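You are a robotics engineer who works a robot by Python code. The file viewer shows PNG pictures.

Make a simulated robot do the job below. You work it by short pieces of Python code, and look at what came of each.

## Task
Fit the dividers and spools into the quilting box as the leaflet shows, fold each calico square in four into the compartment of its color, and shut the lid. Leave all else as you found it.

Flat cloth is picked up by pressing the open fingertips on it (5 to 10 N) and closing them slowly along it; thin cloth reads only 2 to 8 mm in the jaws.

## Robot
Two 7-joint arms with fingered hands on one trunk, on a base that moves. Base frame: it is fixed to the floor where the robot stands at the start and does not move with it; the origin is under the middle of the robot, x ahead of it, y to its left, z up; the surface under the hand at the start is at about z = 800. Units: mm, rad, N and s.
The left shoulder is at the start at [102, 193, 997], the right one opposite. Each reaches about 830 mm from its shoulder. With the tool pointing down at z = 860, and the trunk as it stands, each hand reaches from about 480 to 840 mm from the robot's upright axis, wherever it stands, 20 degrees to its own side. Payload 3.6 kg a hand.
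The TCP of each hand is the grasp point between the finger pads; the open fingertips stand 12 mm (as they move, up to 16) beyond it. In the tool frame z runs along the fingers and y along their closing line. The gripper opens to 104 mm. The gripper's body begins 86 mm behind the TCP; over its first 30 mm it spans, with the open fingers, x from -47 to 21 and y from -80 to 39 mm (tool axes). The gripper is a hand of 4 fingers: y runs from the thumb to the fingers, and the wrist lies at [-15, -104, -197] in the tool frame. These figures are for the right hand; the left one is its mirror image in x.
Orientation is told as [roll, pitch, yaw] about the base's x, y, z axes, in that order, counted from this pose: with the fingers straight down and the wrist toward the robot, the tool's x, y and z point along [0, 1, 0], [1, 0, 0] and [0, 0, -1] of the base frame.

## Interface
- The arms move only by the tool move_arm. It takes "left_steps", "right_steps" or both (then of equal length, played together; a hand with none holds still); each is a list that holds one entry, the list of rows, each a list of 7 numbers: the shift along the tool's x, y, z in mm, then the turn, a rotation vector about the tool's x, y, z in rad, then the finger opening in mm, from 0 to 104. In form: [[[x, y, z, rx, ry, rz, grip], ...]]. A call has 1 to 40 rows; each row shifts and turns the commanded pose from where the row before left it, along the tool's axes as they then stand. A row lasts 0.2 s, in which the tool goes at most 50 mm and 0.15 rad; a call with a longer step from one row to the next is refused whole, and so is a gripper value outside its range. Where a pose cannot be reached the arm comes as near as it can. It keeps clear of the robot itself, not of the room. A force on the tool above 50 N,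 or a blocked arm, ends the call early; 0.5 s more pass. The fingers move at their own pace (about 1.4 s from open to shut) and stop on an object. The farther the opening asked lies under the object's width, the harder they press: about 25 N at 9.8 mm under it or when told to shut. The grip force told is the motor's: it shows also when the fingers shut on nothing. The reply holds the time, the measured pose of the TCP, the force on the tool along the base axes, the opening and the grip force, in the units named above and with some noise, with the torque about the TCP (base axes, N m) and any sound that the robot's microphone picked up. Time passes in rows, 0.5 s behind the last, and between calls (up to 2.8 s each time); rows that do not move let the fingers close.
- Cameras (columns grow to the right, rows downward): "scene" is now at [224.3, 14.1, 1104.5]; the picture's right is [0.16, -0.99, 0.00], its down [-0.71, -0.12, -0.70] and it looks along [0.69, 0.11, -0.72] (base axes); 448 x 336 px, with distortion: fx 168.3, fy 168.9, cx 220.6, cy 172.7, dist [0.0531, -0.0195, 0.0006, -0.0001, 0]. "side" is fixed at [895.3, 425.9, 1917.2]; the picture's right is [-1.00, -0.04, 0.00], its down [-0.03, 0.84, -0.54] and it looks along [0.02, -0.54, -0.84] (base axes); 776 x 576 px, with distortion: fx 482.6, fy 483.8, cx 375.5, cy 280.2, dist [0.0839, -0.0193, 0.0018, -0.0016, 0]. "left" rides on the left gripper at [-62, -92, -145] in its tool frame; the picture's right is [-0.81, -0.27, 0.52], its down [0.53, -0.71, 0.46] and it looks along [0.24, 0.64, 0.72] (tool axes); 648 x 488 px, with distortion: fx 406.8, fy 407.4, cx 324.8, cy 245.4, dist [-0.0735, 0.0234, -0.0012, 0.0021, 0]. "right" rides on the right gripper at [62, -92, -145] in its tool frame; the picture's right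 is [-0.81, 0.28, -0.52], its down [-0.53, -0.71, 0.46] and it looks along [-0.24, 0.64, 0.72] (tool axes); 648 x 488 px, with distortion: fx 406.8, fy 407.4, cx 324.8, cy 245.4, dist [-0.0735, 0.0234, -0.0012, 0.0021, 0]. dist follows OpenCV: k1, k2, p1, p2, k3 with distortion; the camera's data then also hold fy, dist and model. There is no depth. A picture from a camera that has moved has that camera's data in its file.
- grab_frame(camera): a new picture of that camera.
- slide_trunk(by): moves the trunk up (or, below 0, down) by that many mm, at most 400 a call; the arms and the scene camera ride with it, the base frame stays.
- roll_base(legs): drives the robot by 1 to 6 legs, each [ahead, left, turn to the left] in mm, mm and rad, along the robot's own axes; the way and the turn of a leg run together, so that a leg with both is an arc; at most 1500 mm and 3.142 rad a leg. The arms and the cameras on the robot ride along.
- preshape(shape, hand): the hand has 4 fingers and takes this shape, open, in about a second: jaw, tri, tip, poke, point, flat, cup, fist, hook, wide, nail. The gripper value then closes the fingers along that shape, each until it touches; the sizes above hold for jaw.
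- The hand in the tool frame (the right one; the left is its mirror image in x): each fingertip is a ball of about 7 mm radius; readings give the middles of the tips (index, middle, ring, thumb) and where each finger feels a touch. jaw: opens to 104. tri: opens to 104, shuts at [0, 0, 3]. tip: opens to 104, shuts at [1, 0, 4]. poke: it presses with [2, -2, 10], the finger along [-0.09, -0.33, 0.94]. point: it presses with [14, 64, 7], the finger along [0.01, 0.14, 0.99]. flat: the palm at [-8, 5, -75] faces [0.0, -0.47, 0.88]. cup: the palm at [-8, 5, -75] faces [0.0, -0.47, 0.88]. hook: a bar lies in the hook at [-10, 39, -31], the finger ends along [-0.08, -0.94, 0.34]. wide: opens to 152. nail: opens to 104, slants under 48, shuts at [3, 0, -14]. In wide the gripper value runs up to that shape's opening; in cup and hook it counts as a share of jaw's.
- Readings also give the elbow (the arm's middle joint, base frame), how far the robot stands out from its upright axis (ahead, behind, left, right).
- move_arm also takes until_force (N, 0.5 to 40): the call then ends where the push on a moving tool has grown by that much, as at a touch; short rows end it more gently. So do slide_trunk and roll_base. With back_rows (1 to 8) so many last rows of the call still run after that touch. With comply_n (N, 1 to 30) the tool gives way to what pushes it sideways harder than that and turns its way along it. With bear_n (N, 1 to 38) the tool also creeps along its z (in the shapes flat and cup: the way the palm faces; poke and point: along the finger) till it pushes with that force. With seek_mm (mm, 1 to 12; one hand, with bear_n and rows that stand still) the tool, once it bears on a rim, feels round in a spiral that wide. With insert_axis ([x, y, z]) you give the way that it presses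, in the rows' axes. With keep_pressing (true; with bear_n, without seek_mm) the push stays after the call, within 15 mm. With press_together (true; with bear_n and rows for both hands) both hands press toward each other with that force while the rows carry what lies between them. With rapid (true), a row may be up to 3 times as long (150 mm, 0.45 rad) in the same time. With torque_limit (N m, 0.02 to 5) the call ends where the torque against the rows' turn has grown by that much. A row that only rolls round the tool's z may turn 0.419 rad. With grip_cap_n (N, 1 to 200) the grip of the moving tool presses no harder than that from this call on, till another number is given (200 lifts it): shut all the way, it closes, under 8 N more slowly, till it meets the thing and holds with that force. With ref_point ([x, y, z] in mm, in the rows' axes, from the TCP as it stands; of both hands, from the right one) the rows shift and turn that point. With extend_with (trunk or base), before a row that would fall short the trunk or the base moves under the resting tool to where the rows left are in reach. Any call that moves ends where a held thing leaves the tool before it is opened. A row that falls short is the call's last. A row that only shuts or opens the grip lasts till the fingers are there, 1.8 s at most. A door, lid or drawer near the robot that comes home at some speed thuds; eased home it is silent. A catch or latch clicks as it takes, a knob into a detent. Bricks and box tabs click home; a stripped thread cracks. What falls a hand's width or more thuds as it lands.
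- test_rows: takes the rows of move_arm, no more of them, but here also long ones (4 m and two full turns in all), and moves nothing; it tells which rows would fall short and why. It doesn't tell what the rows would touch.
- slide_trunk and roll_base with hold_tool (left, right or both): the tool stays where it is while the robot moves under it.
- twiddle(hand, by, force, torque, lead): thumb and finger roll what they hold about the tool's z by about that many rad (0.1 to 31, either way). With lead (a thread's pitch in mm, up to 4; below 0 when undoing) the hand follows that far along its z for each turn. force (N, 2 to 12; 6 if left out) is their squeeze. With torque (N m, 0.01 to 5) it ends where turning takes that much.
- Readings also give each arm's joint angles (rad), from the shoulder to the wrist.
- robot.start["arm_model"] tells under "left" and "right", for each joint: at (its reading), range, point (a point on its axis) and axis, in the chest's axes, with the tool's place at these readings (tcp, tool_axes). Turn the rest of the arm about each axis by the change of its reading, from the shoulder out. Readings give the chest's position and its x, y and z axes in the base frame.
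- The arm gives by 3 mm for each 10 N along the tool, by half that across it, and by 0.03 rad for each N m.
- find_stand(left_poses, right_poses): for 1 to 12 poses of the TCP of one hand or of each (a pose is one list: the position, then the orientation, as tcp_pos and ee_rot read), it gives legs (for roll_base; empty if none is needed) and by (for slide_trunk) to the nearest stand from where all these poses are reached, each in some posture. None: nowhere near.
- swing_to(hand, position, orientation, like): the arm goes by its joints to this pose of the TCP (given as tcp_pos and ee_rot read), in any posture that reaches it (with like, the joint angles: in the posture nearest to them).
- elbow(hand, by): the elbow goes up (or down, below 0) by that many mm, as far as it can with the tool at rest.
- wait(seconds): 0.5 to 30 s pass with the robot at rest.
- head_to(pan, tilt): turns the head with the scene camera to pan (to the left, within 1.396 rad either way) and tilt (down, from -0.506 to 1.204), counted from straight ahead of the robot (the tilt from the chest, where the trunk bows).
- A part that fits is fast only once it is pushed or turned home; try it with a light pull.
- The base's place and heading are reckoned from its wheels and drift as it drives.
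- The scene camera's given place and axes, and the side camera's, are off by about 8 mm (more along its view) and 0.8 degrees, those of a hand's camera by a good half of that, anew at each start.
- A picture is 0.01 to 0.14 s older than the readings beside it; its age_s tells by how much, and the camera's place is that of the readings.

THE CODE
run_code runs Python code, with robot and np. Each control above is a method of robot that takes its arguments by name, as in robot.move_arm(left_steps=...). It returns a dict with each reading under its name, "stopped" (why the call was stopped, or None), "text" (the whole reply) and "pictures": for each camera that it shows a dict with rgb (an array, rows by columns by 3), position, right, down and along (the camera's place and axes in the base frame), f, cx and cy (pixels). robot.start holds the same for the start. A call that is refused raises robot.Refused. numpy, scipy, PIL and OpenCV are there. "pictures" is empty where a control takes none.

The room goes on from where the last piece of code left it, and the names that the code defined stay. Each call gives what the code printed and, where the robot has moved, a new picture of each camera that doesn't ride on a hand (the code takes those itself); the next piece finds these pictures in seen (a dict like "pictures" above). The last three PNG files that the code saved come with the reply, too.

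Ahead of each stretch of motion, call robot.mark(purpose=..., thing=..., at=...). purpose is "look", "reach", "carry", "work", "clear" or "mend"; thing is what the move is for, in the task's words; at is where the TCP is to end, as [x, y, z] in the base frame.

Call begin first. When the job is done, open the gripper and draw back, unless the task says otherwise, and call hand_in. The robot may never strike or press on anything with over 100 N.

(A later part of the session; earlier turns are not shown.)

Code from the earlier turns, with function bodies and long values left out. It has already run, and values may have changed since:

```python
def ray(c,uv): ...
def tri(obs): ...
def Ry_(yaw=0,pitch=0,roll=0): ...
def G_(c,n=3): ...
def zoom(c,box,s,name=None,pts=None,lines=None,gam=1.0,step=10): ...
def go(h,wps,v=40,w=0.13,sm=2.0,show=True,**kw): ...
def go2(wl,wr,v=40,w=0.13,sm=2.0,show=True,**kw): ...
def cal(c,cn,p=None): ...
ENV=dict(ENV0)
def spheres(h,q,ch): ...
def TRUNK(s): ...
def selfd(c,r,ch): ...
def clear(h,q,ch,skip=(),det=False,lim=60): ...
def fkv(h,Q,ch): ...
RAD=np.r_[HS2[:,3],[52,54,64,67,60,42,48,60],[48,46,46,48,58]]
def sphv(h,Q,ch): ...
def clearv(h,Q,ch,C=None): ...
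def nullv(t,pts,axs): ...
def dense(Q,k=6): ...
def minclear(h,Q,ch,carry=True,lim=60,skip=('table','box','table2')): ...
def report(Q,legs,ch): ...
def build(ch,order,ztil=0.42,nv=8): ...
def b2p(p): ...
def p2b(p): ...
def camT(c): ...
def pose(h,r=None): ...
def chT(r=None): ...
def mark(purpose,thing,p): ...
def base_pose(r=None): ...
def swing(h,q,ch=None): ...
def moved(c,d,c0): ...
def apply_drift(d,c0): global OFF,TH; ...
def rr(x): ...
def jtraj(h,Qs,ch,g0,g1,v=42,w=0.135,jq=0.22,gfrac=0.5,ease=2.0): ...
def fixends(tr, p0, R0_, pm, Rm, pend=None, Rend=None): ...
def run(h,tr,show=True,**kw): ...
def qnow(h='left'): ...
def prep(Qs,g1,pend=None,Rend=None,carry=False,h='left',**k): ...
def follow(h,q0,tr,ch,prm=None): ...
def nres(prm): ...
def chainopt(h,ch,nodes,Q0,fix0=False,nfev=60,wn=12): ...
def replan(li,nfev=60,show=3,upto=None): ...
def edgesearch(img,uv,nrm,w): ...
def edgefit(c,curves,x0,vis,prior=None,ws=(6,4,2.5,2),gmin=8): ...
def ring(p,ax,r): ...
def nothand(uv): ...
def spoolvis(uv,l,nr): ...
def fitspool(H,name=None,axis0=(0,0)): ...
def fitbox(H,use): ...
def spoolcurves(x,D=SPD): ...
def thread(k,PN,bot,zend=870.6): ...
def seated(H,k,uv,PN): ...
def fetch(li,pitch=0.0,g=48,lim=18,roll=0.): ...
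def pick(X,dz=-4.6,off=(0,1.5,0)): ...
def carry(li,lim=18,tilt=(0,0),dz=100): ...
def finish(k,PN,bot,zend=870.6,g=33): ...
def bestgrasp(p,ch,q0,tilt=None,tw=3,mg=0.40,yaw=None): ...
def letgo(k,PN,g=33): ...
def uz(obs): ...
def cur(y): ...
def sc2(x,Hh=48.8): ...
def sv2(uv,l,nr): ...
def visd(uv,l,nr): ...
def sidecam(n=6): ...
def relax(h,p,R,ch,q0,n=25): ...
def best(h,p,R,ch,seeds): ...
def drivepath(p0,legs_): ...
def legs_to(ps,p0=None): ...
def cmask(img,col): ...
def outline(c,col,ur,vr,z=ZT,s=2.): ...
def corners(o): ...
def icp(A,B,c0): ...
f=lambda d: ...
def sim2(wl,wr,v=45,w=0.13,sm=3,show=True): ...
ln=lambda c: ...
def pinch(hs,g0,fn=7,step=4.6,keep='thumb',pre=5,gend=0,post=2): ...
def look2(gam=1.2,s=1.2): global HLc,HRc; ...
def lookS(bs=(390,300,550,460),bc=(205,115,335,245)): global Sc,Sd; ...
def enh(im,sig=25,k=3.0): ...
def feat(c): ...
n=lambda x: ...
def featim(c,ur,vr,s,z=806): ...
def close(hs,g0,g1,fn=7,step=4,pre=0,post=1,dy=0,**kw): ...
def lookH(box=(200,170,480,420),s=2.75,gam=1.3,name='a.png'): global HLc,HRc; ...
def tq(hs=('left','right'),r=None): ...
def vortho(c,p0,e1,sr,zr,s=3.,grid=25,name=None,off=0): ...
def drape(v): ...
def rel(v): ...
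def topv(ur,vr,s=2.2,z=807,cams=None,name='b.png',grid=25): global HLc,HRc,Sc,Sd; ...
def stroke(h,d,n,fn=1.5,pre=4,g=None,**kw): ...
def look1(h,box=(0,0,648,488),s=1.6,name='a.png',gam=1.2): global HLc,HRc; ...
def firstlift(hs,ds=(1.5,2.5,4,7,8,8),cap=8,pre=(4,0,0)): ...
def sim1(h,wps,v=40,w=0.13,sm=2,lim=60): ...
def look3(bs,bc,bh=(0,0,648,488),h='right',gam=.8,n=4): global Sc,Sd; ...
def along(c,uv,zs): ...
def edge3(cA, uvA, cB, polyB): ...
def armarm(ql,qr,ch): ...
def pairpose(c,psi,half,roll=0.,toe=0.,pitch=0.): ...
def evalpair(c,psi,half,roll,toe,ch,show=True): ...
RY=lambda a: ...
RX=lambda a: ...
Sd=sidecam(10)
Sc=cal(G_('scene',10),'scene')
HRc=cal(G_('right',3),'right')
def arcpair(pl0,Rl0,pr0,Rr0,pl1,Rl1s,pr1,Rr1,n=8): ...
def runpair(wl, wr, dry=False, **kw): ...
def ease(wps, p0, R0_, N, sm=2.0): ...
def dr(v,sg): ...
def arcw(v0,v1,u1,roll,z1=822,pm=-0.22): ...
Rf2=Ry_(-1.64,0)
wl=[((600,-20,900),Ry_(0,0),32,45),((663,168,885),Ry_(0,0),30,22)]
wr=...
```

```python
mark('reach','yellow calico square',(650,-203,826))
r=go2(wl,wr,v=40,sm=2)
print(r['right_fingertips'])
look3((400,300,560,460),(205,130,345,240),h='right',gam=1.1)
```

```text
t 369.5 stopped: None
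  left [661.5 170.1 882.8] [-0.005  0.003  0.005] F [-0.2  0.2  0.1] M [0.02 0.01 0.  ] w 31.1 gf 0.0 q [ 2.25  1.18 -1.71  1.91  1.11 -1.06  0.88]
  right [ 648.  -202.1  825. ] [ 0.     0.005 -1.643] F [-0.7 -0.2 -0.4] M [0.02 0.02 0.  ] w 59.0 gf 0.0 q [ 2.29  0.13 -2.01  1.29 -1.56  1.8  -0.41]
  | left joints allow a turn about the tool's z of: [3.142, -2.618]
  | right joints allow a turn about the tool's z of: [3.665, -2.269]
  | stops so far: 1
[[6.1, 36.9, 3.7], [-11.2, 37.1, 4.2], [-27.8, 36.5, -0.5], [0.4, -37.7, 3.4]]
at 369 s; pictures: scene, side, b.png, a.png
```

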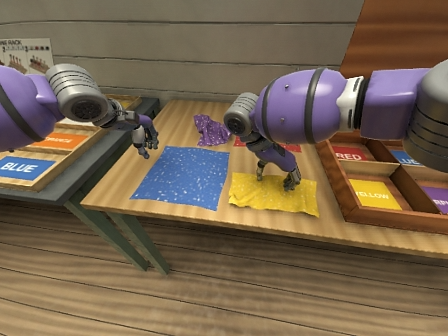

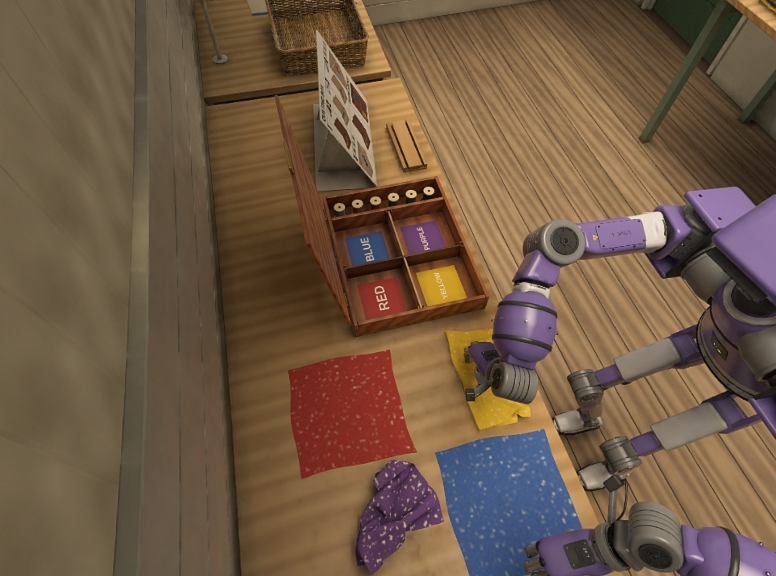

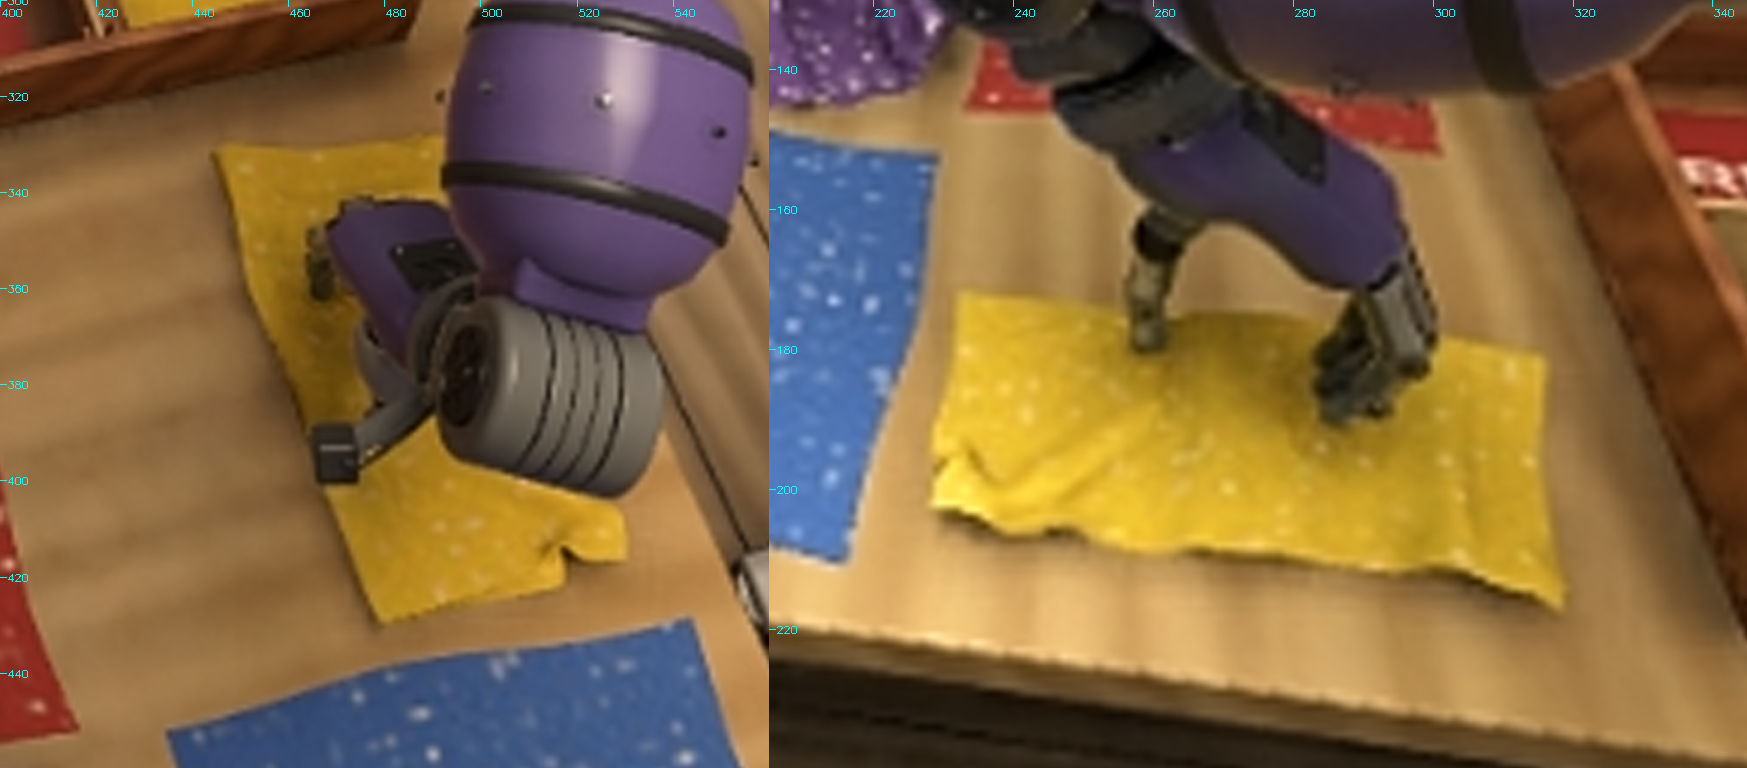

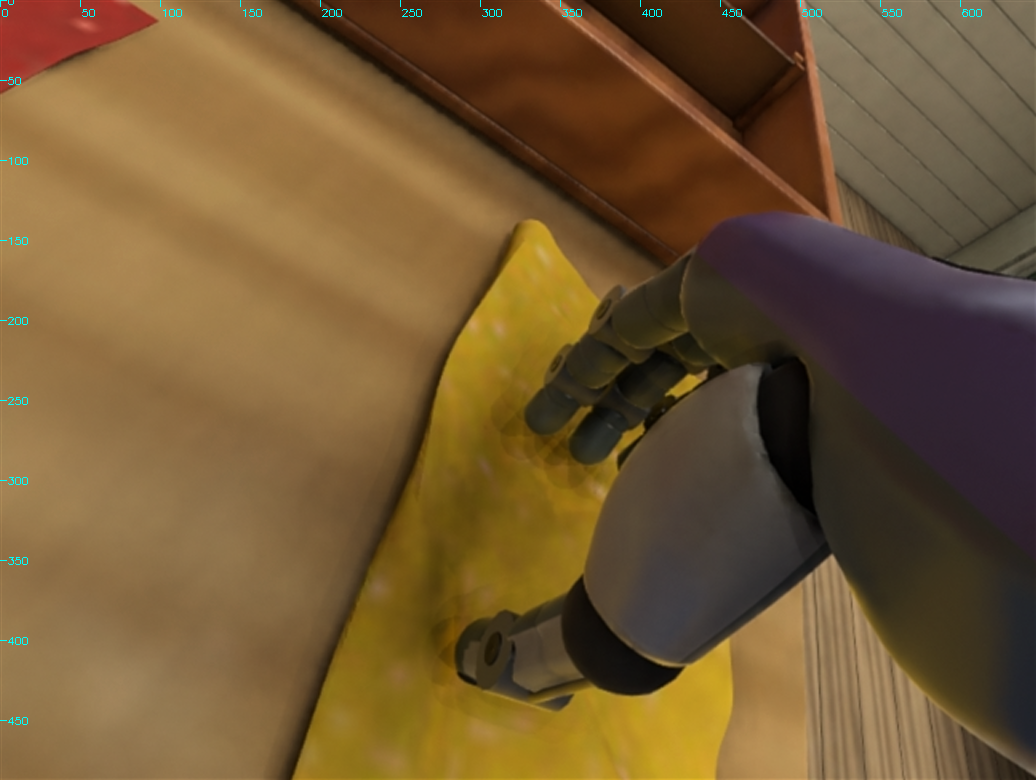

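```python
mark('work','yellow calico square',(650,-203,815))
r=close(['right'],60,16,fn=7,step=4,pre=4,keep_pressing=True,grip_cap_n=8)
look3((400,300,560,460),(205,130,345,240),h='right',gam=1.1)
```

```text
t 374.3 stopped: None
  right [ 648.9 -202.7  810.3] [-0.001  0.    -1.647] F [-0.2 -1.1  5.4] M [-0.07  0.04  0.04] w 21.7 gf 8.0 q [ 2.26  0.12 -2.02  1.27 -1.58  1.78 -0.4 ]
  | right joints allow a turn about the tool's z of: [3.665, -2.269]
  | stops so far: 1
  tips right [[5.8, 12.4, 2.2], [-10.8, 15.8, 1.5], [-28.0, 14.4, 0.5], [1.4, -8.0, -0.6]] mean F [0.11, -0.79, 5.02]
at 374 s; pictures: scene, side, b.png, a.png
```

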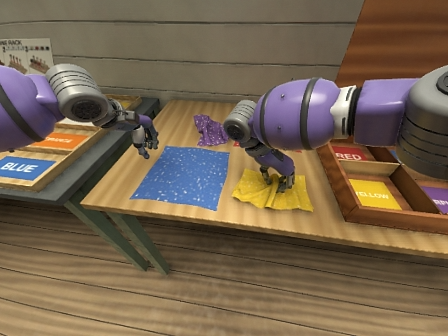

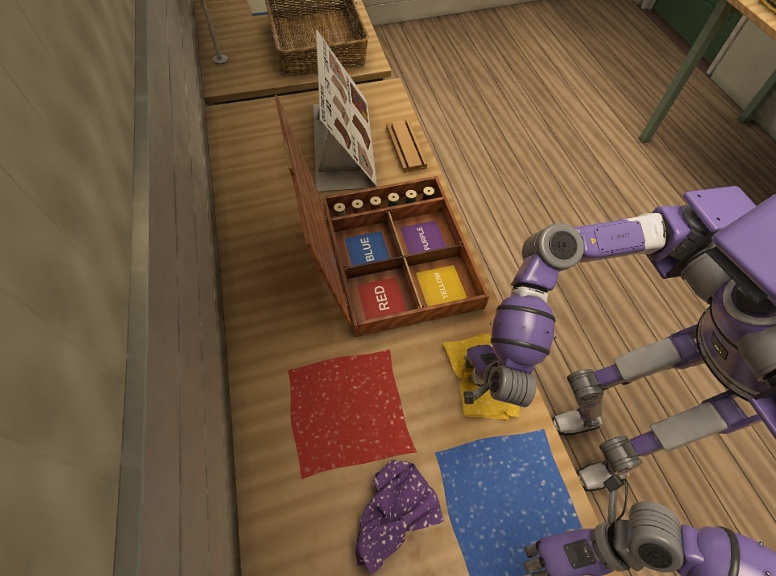

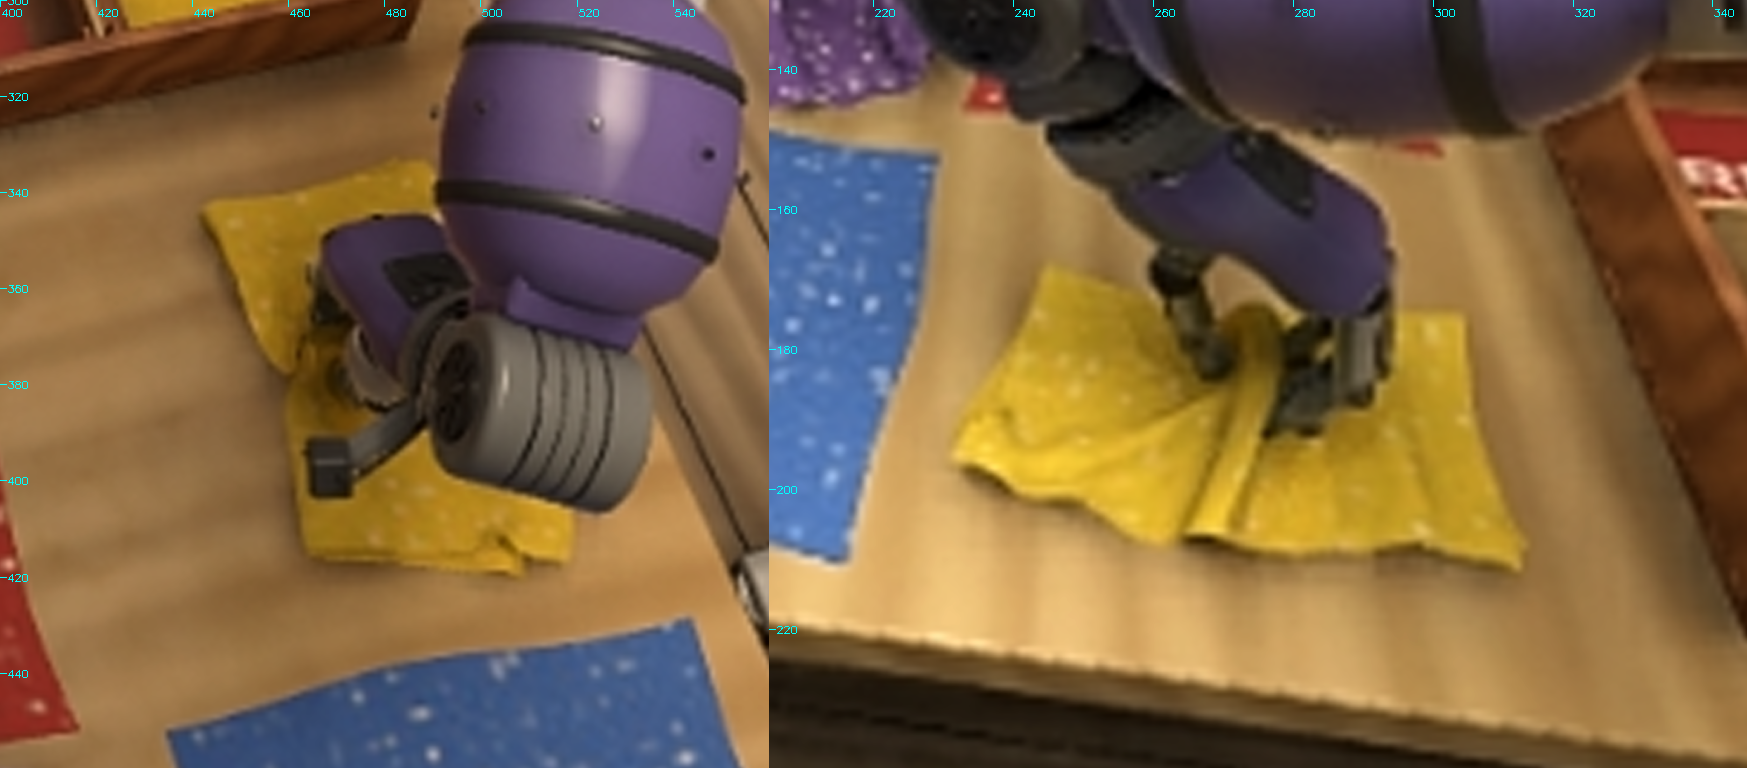

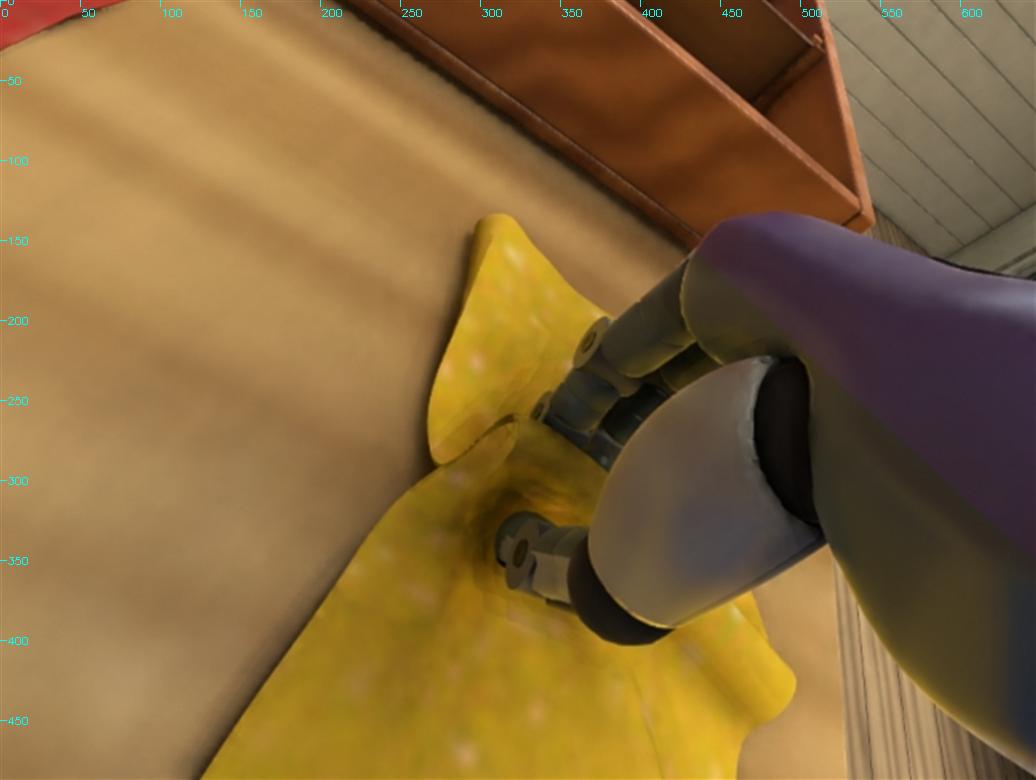

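```python
mark('work','yellow calico square',(650,-203,843))
r=firstlift(['right'],pre=(10,5,0,0),cap=9)
look3((400,300,560,460),(205,130,345,240),h='right',gam=1.1)
```

```text
t 376.8 stopped: None
  right [ 649.5 -201.7  839.1] [-0.002  0.006 -1.644] F [ 0.7 -0.   0.6] M [-0.01  0.    0.01] w 9.9 gf 8.2 q [ 2.31  0.14 -1.99  1.3  -1.56  1.83 -0.42]
  | right joints allow a turn about the tool's z of: [3.665, -2.269]
  | stops so far: 1
  tips right [[5.5, 10.3, 2.3], [-11.0, 12.2, 3.2], [-27.2, 7.4, 0.5], [0.9, -5.2, 0.8]]
at 377 s; pictures: scene, side, b.png, a.png
```

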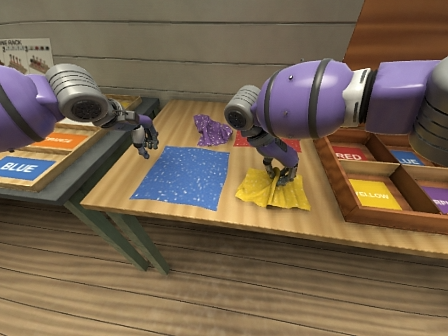

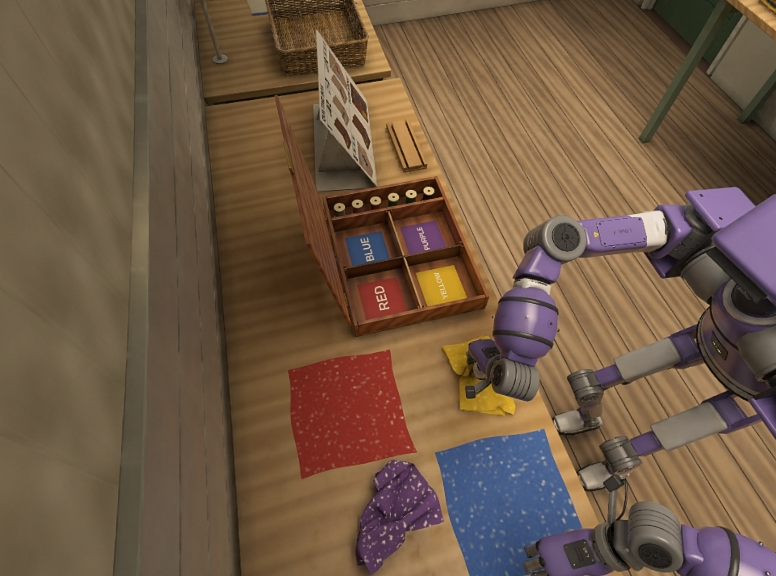

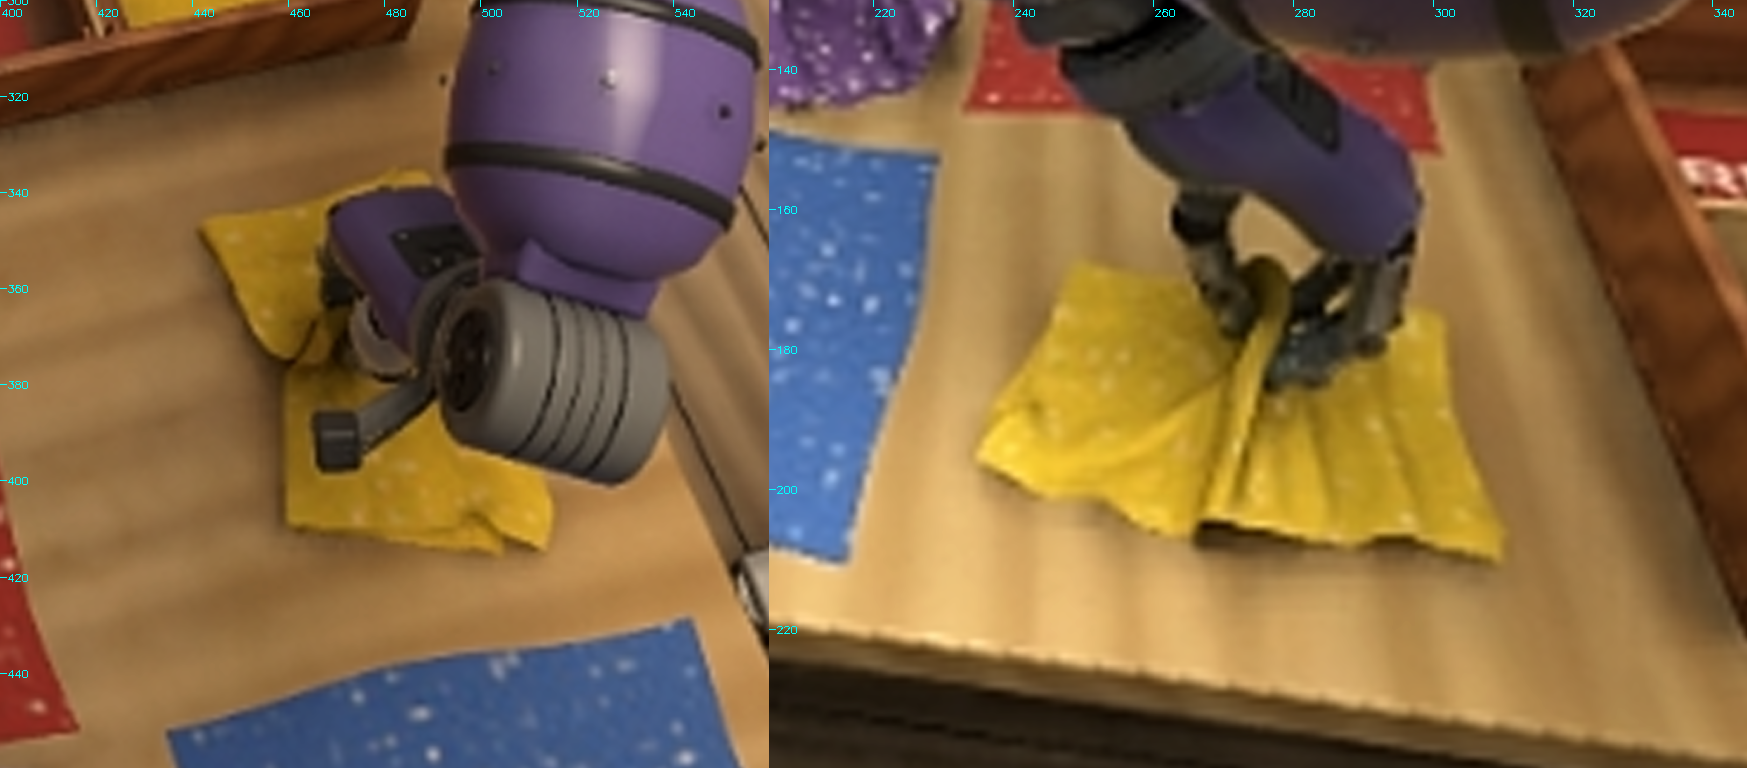

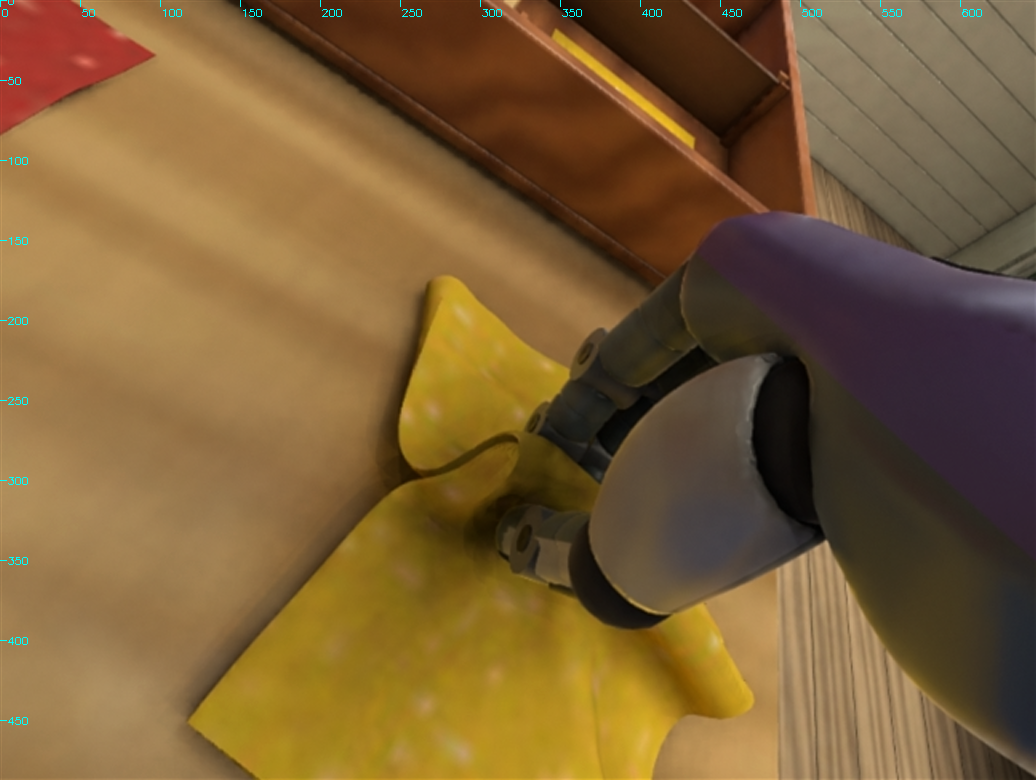

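```python
mark('carry','yellow calico square',(650,-203,965))
wr=[((650,-203,965),Rf2,0,14)]
Q=sim1('right',wr)
r=go('right',wr)
look3((400,280,560,440),(205,100,345,230),h='right',gam=1.1)
```

```text
right 11 rows {'marg': 0.22} err 0.1 [ 2.7   0.06 -2.21  1.27 -1.19  1.79 -0.59] arm-arm 139 | every row is in reach
t 379.5 stopped: None
  right [ 649.8 -204.4  964.8] [ 0.002 -0.001 -1.644] F [ 0.1 -0.1 -0.2] M [-0.01 -0.01  0.  ] w 9.8 gf 9.4 q [ 2.6   0.12 -2.02  1.27 -1.35  1.92 -0.54]
  | right joints allow a turn about the tool's z of: [0.873, -2.443]
  | stops so far: 1
at 380 s; pictures: scene, side, b.png, a.png
```

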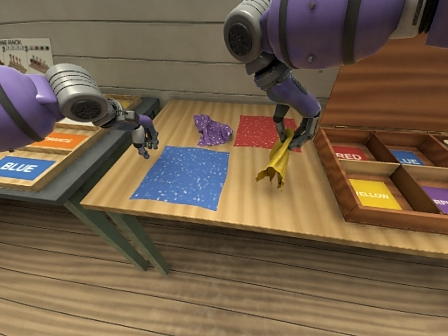

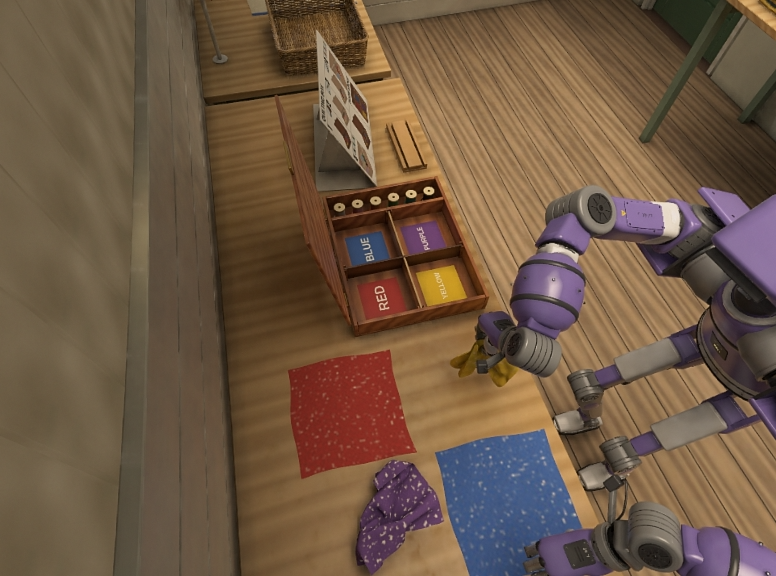

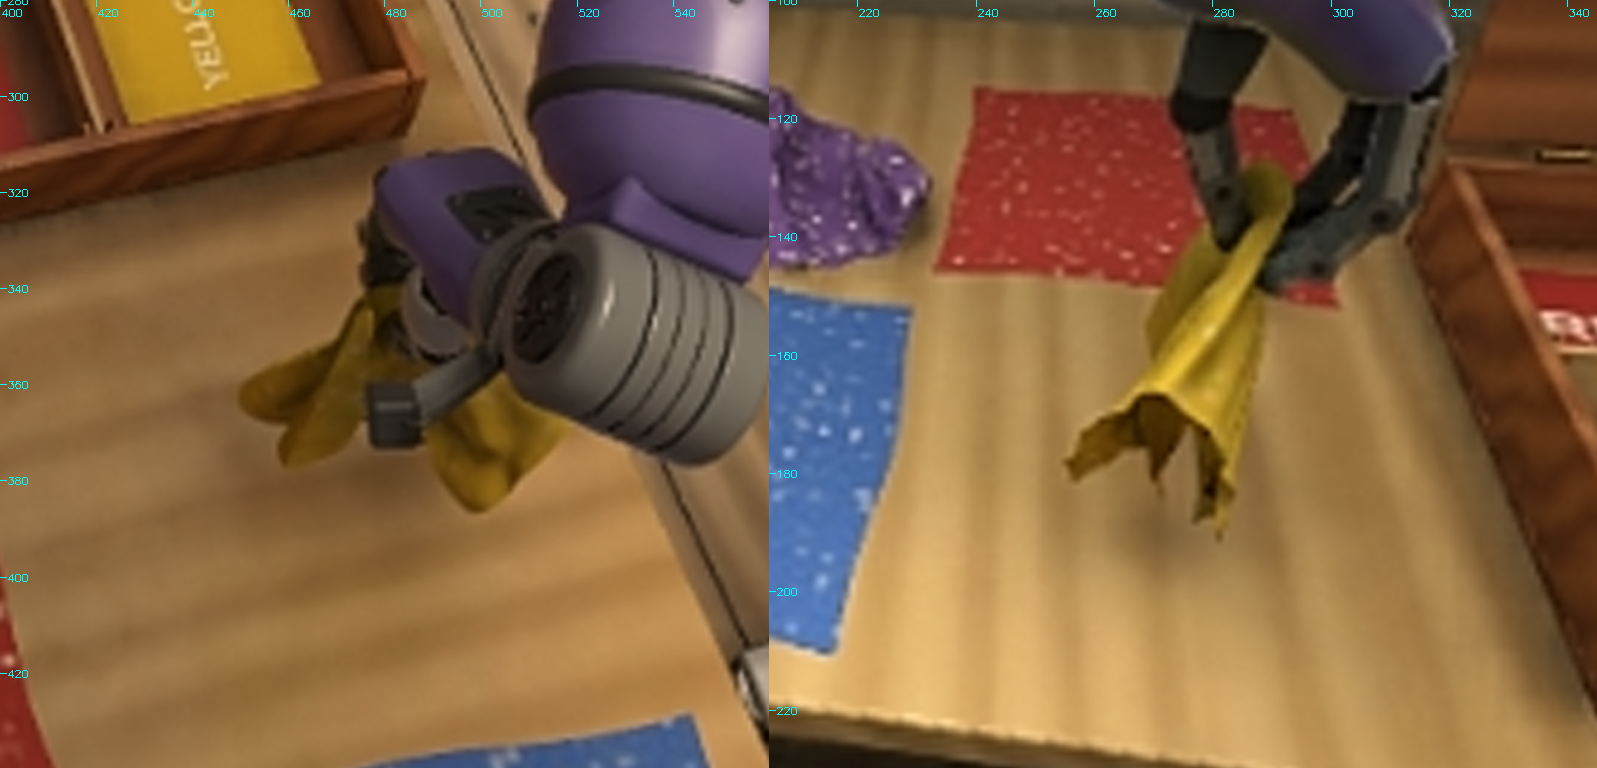

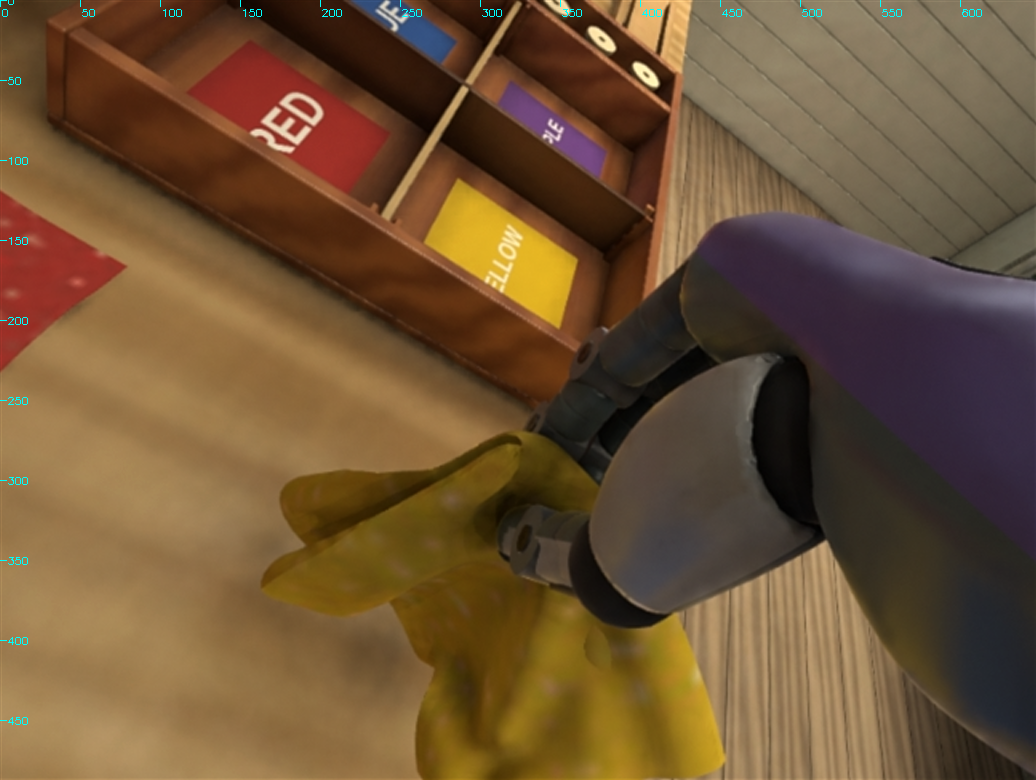

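```python
p=pose('right')[0];print(p)
for n,ob in dict(A=[(HRc,[163,363]),(Sd,[459,376])],B=[(HRc,[175,312]),(Sd,[450,363])],E=[(HRc,[452,478]),(Sc,[270,167])],KL=[(Sc,[256,179]),(Sd,[499,386])],C=[(HRc,[320,274]),(Sc,[289,129])]).items():
    q,res=tri(ob);print(n,q.round(),(q-p).round(),res)
HLc=cal(G_('left',2),'left')
zoom(HLc,(0,0,648,488),1.5,'a.png',step=50);
Sc=cal(G_('scene',8),'scene');zoom(Sc,(245,120,305,200),12,'b.png',step=10,gam=.8);
```

```text
[ 649.751 -204.417  964.8  ]
A [ 705. -176.  909.] [ 55.  28. -56.] [0.3 0.3]
B [ 708. -217.  879.] [ 58. -13. -86.] [3.7 3.7]
E [ 564. -166.  951.] [-86.  39. -14.] [0.3 0.3]
KL [ 612. -150.  859.] [ -38.   54. -106.] [0.5 0.5]
C [ 671. -210.  981.] [21. -6. 16.] [0.7 0.7]
at 380 s; pictures: a.png, b.png
```

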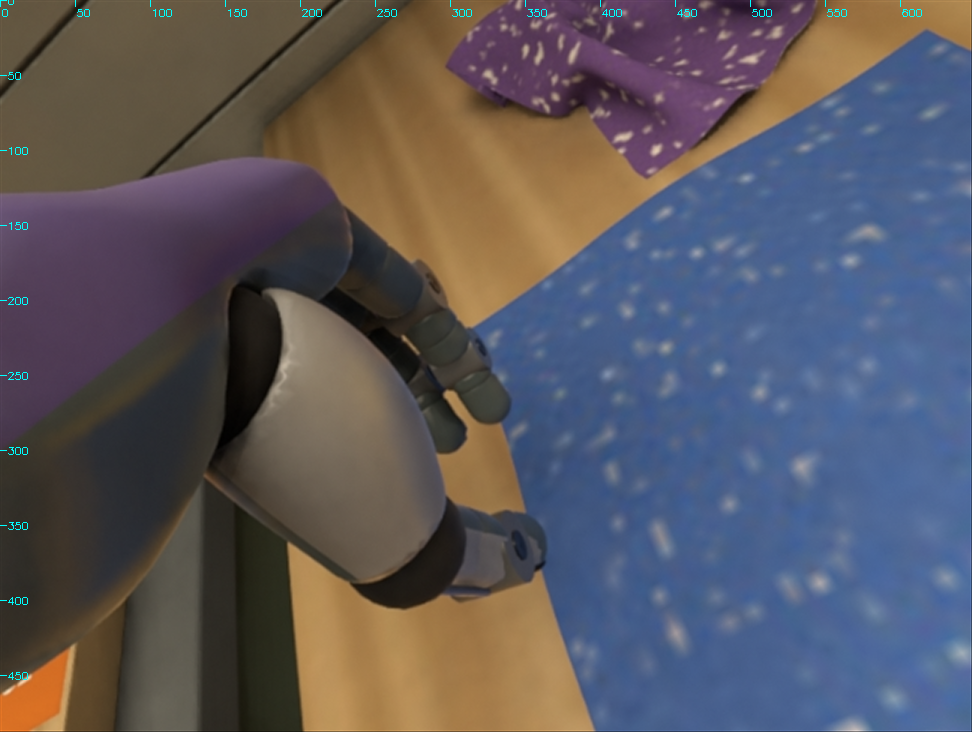

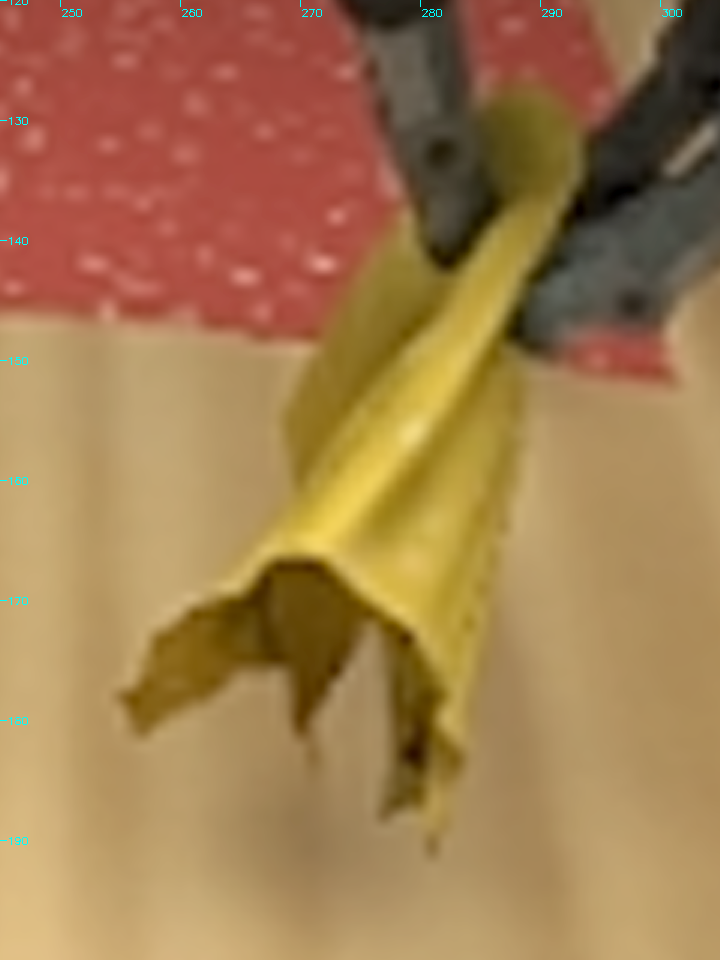

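```python
print(RAD); print(ENV)
p,R=pose('right')
def onplane(c,uv,p,R,ax,val):
    d=ray(c,uv)[0];n=R[:,ax];t=((p+n*val-c['position'])@n)/(d@n);return (R.T@(c['position']+t*d-p)).round()
zoom(Sc,(255,70,335,160),11,'b.png',step=5,gam=.6);
for uv in [(311,139),(316,125),(319,112),(320,105),(300,147),(289,149)]: print('ring',uv,onplane(Sc,uv,p,R,0,-28))
for uv in [(279,139),(275,125),(273,115),(276,100)]: print('thumb',uv,onplane(Sc,uv,p,R,0,0))
```

```text
[19. 34. 36. 38. 42. 13. 22. 28. 15. 24. 24. 52. 54. 64. 67. 60. 42. 48. 60. 48. 46. 46. 48. 58.]
{'leaf': (array([  766.906, -1085.108,   935.5  ]), array([[-0.153, -0.988,  0.   ],
       [ 0.499, -0.077,  0.863],
       [-0.853,  0.132,  0.505]]), array([208.965, 150.053,   3.   ])), 'wedge': (array([  839.042, -1097.236,   913.   ]), array([[-0.156, -0.988,  0.   ],
       [-0.161,  0.025,  0.987],
       [-0.974,  0.154, -0.163]]), array([182.242, 108.45 ,   3.   ])), 'lid': (array([ 945.  , -591.43, 1045.  ]), array([[ 0.002, -1.   ,  0.   ],
       [ 0.174,  0.   ,  0.985],
       [-0.985, -0.002,  0.174]]), array([216.501, 175.668,   6.   ])), 'wall': (array([ 1308.5, -1000. ,  1250. ]), array([[1., 0., 0.],
       [0., 1., 0.],
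       [0., 0., 1.]]), array([  91.5, 2000. , 1250. ])), 'table': (array([ 861., -535.,  788.]), array([[1., 0., 0.],
       [0., 1., 0.],
       [0., 0., 1.]]), array([356., 835.,  18.])), 'basket': (array([  772.5, -1695. ,   875. ]), array([[1., 0., 0.],
       [0., 1., 0.],
       [0., 0., 1.]]), array([172.5, 255. ,  75. ])), 'table2': (array([  858.5, -1950. ,   800. ]), array([[1., 0., 0.],
       [0., 1., 0.],
       [0., 0., 1.]]), array([358.5, 550. ,  30. ])), 'box': (array([ 726.5, -591.5,  837. ]), array([[1., 0., 0.],
       [0., 1., 0.],
       [0., 0., 1.]]), array([174.5, 217.5,  31. ])), 'gap': (array([ 889.928, -851.919,  935.5  ]), array([[-0.17 , -0.985,  0.   ],
       [ 0.019, -0.003,  1.   ],
       [-0.985,  0.17 ,  0.019]]), array([ 44.142, 129.523,   3.   ]))}
ring (311, 139) [-28.  42. -26.]
ring (316, 125) [-28.  40. -58.]
ring (319, 112) [-28.  35. -84.]
ring (320, 105) [-28.  32. -97.]
ring (300, 147) [-28.  28.  -3.]
ring (289, 149) [-28.   7.   5.]
thumb (279, 139) [  0. -16.   0.]
thumb (275, 125) [  0. -33. -35.]
thumb (273, 115) [  0. -42. -57.]
thumb (276, 100) [ -0. -43. -89.]
at 380 s; pictures: b.png
```

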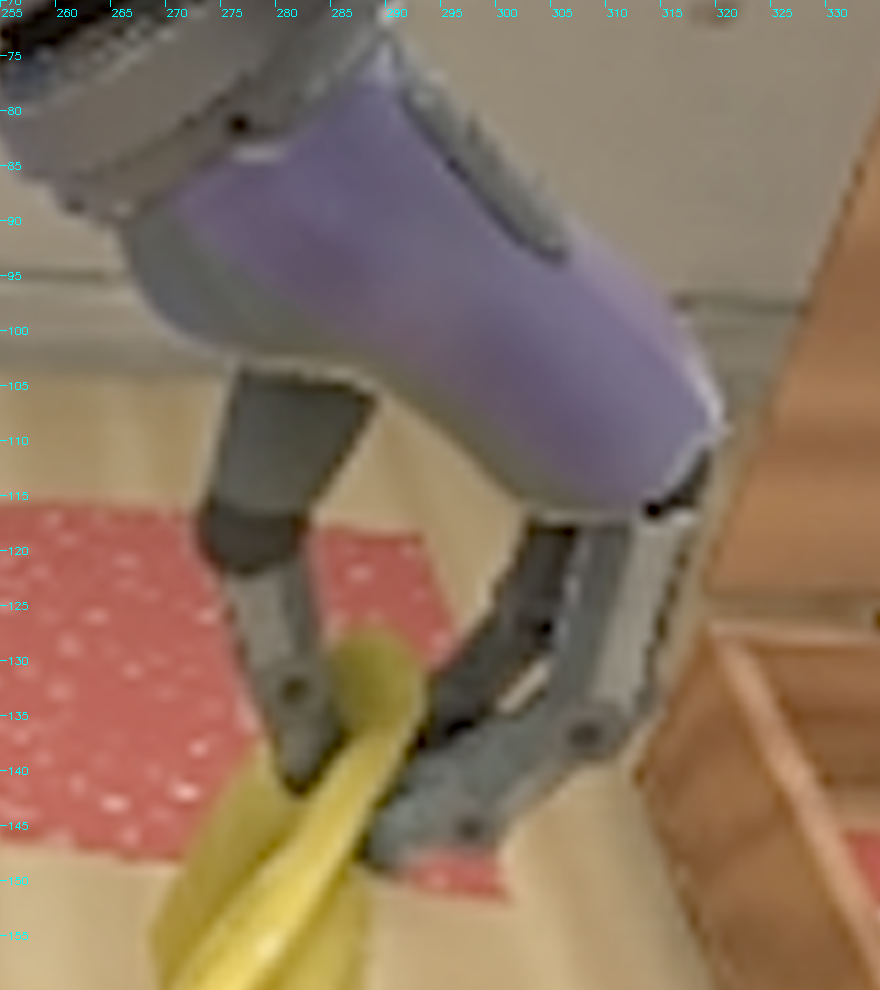

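```python
wr=[((655,-310,940),Ry_(-1.45,0),0,24),((662,-385,905),Ry_(-1.35,0),0,16),((670,-450,890),Ry_(-1.35,0),0,12)]
Q=sim1('right',wr+[((675,-495,850),Ry_(-1.4,0),0,12)])
```

```text
right 23 rows {'box': (10, 22, 1), 'marg': 0.16} err 0.1 [ 2.46  0.82 -2.17  1.51 -1.91  1.52 -1.04] arm-arm 179 | every row is in reach
at 380 s; pictures: scene, side
```

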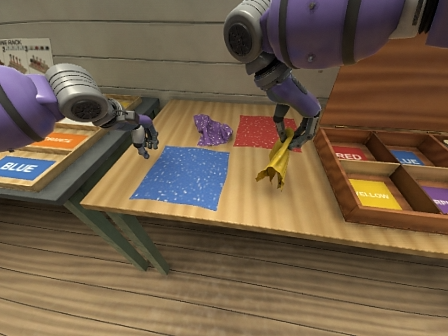

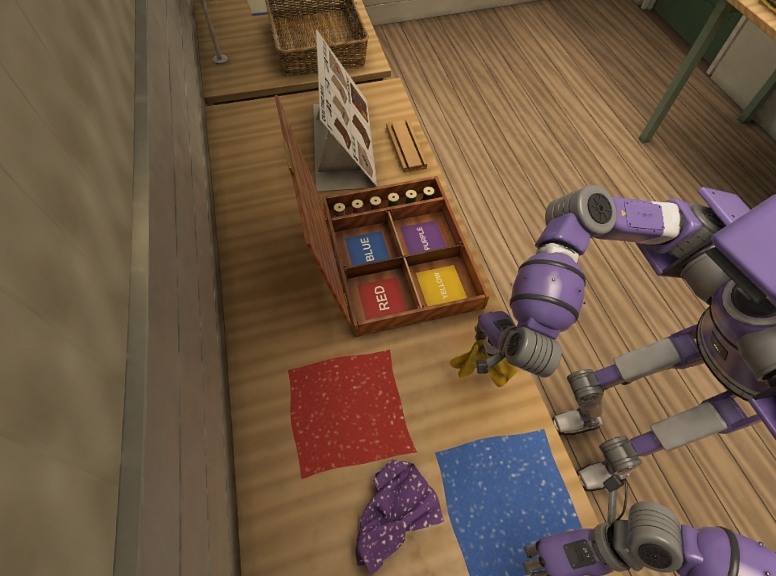

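```python
mark('carry','yellow calico square',(670,-450,890))
r=go('right',wr)
look3((390,240,530,380),(290,130,420,250),h='right',gam=1.0)
```

```text
t 383.6 stopped: None
  right [ 668.7 -449.9  889.7] [ 0.001  0.001 -1.354] F [-0.3  0.1 -0.2] M [ 0.01 -0.   -0.02] w 9.8 gf 8.8 q [ 2.53  0.78 -2.12  1.61 -1.87  1.62 -1.02]
  | right joints allow a turn about the tool's z of: [1.396, -1.571]
  | stops so far: 1
at 384 s; pictures: scene, side, b.png, a.png
```

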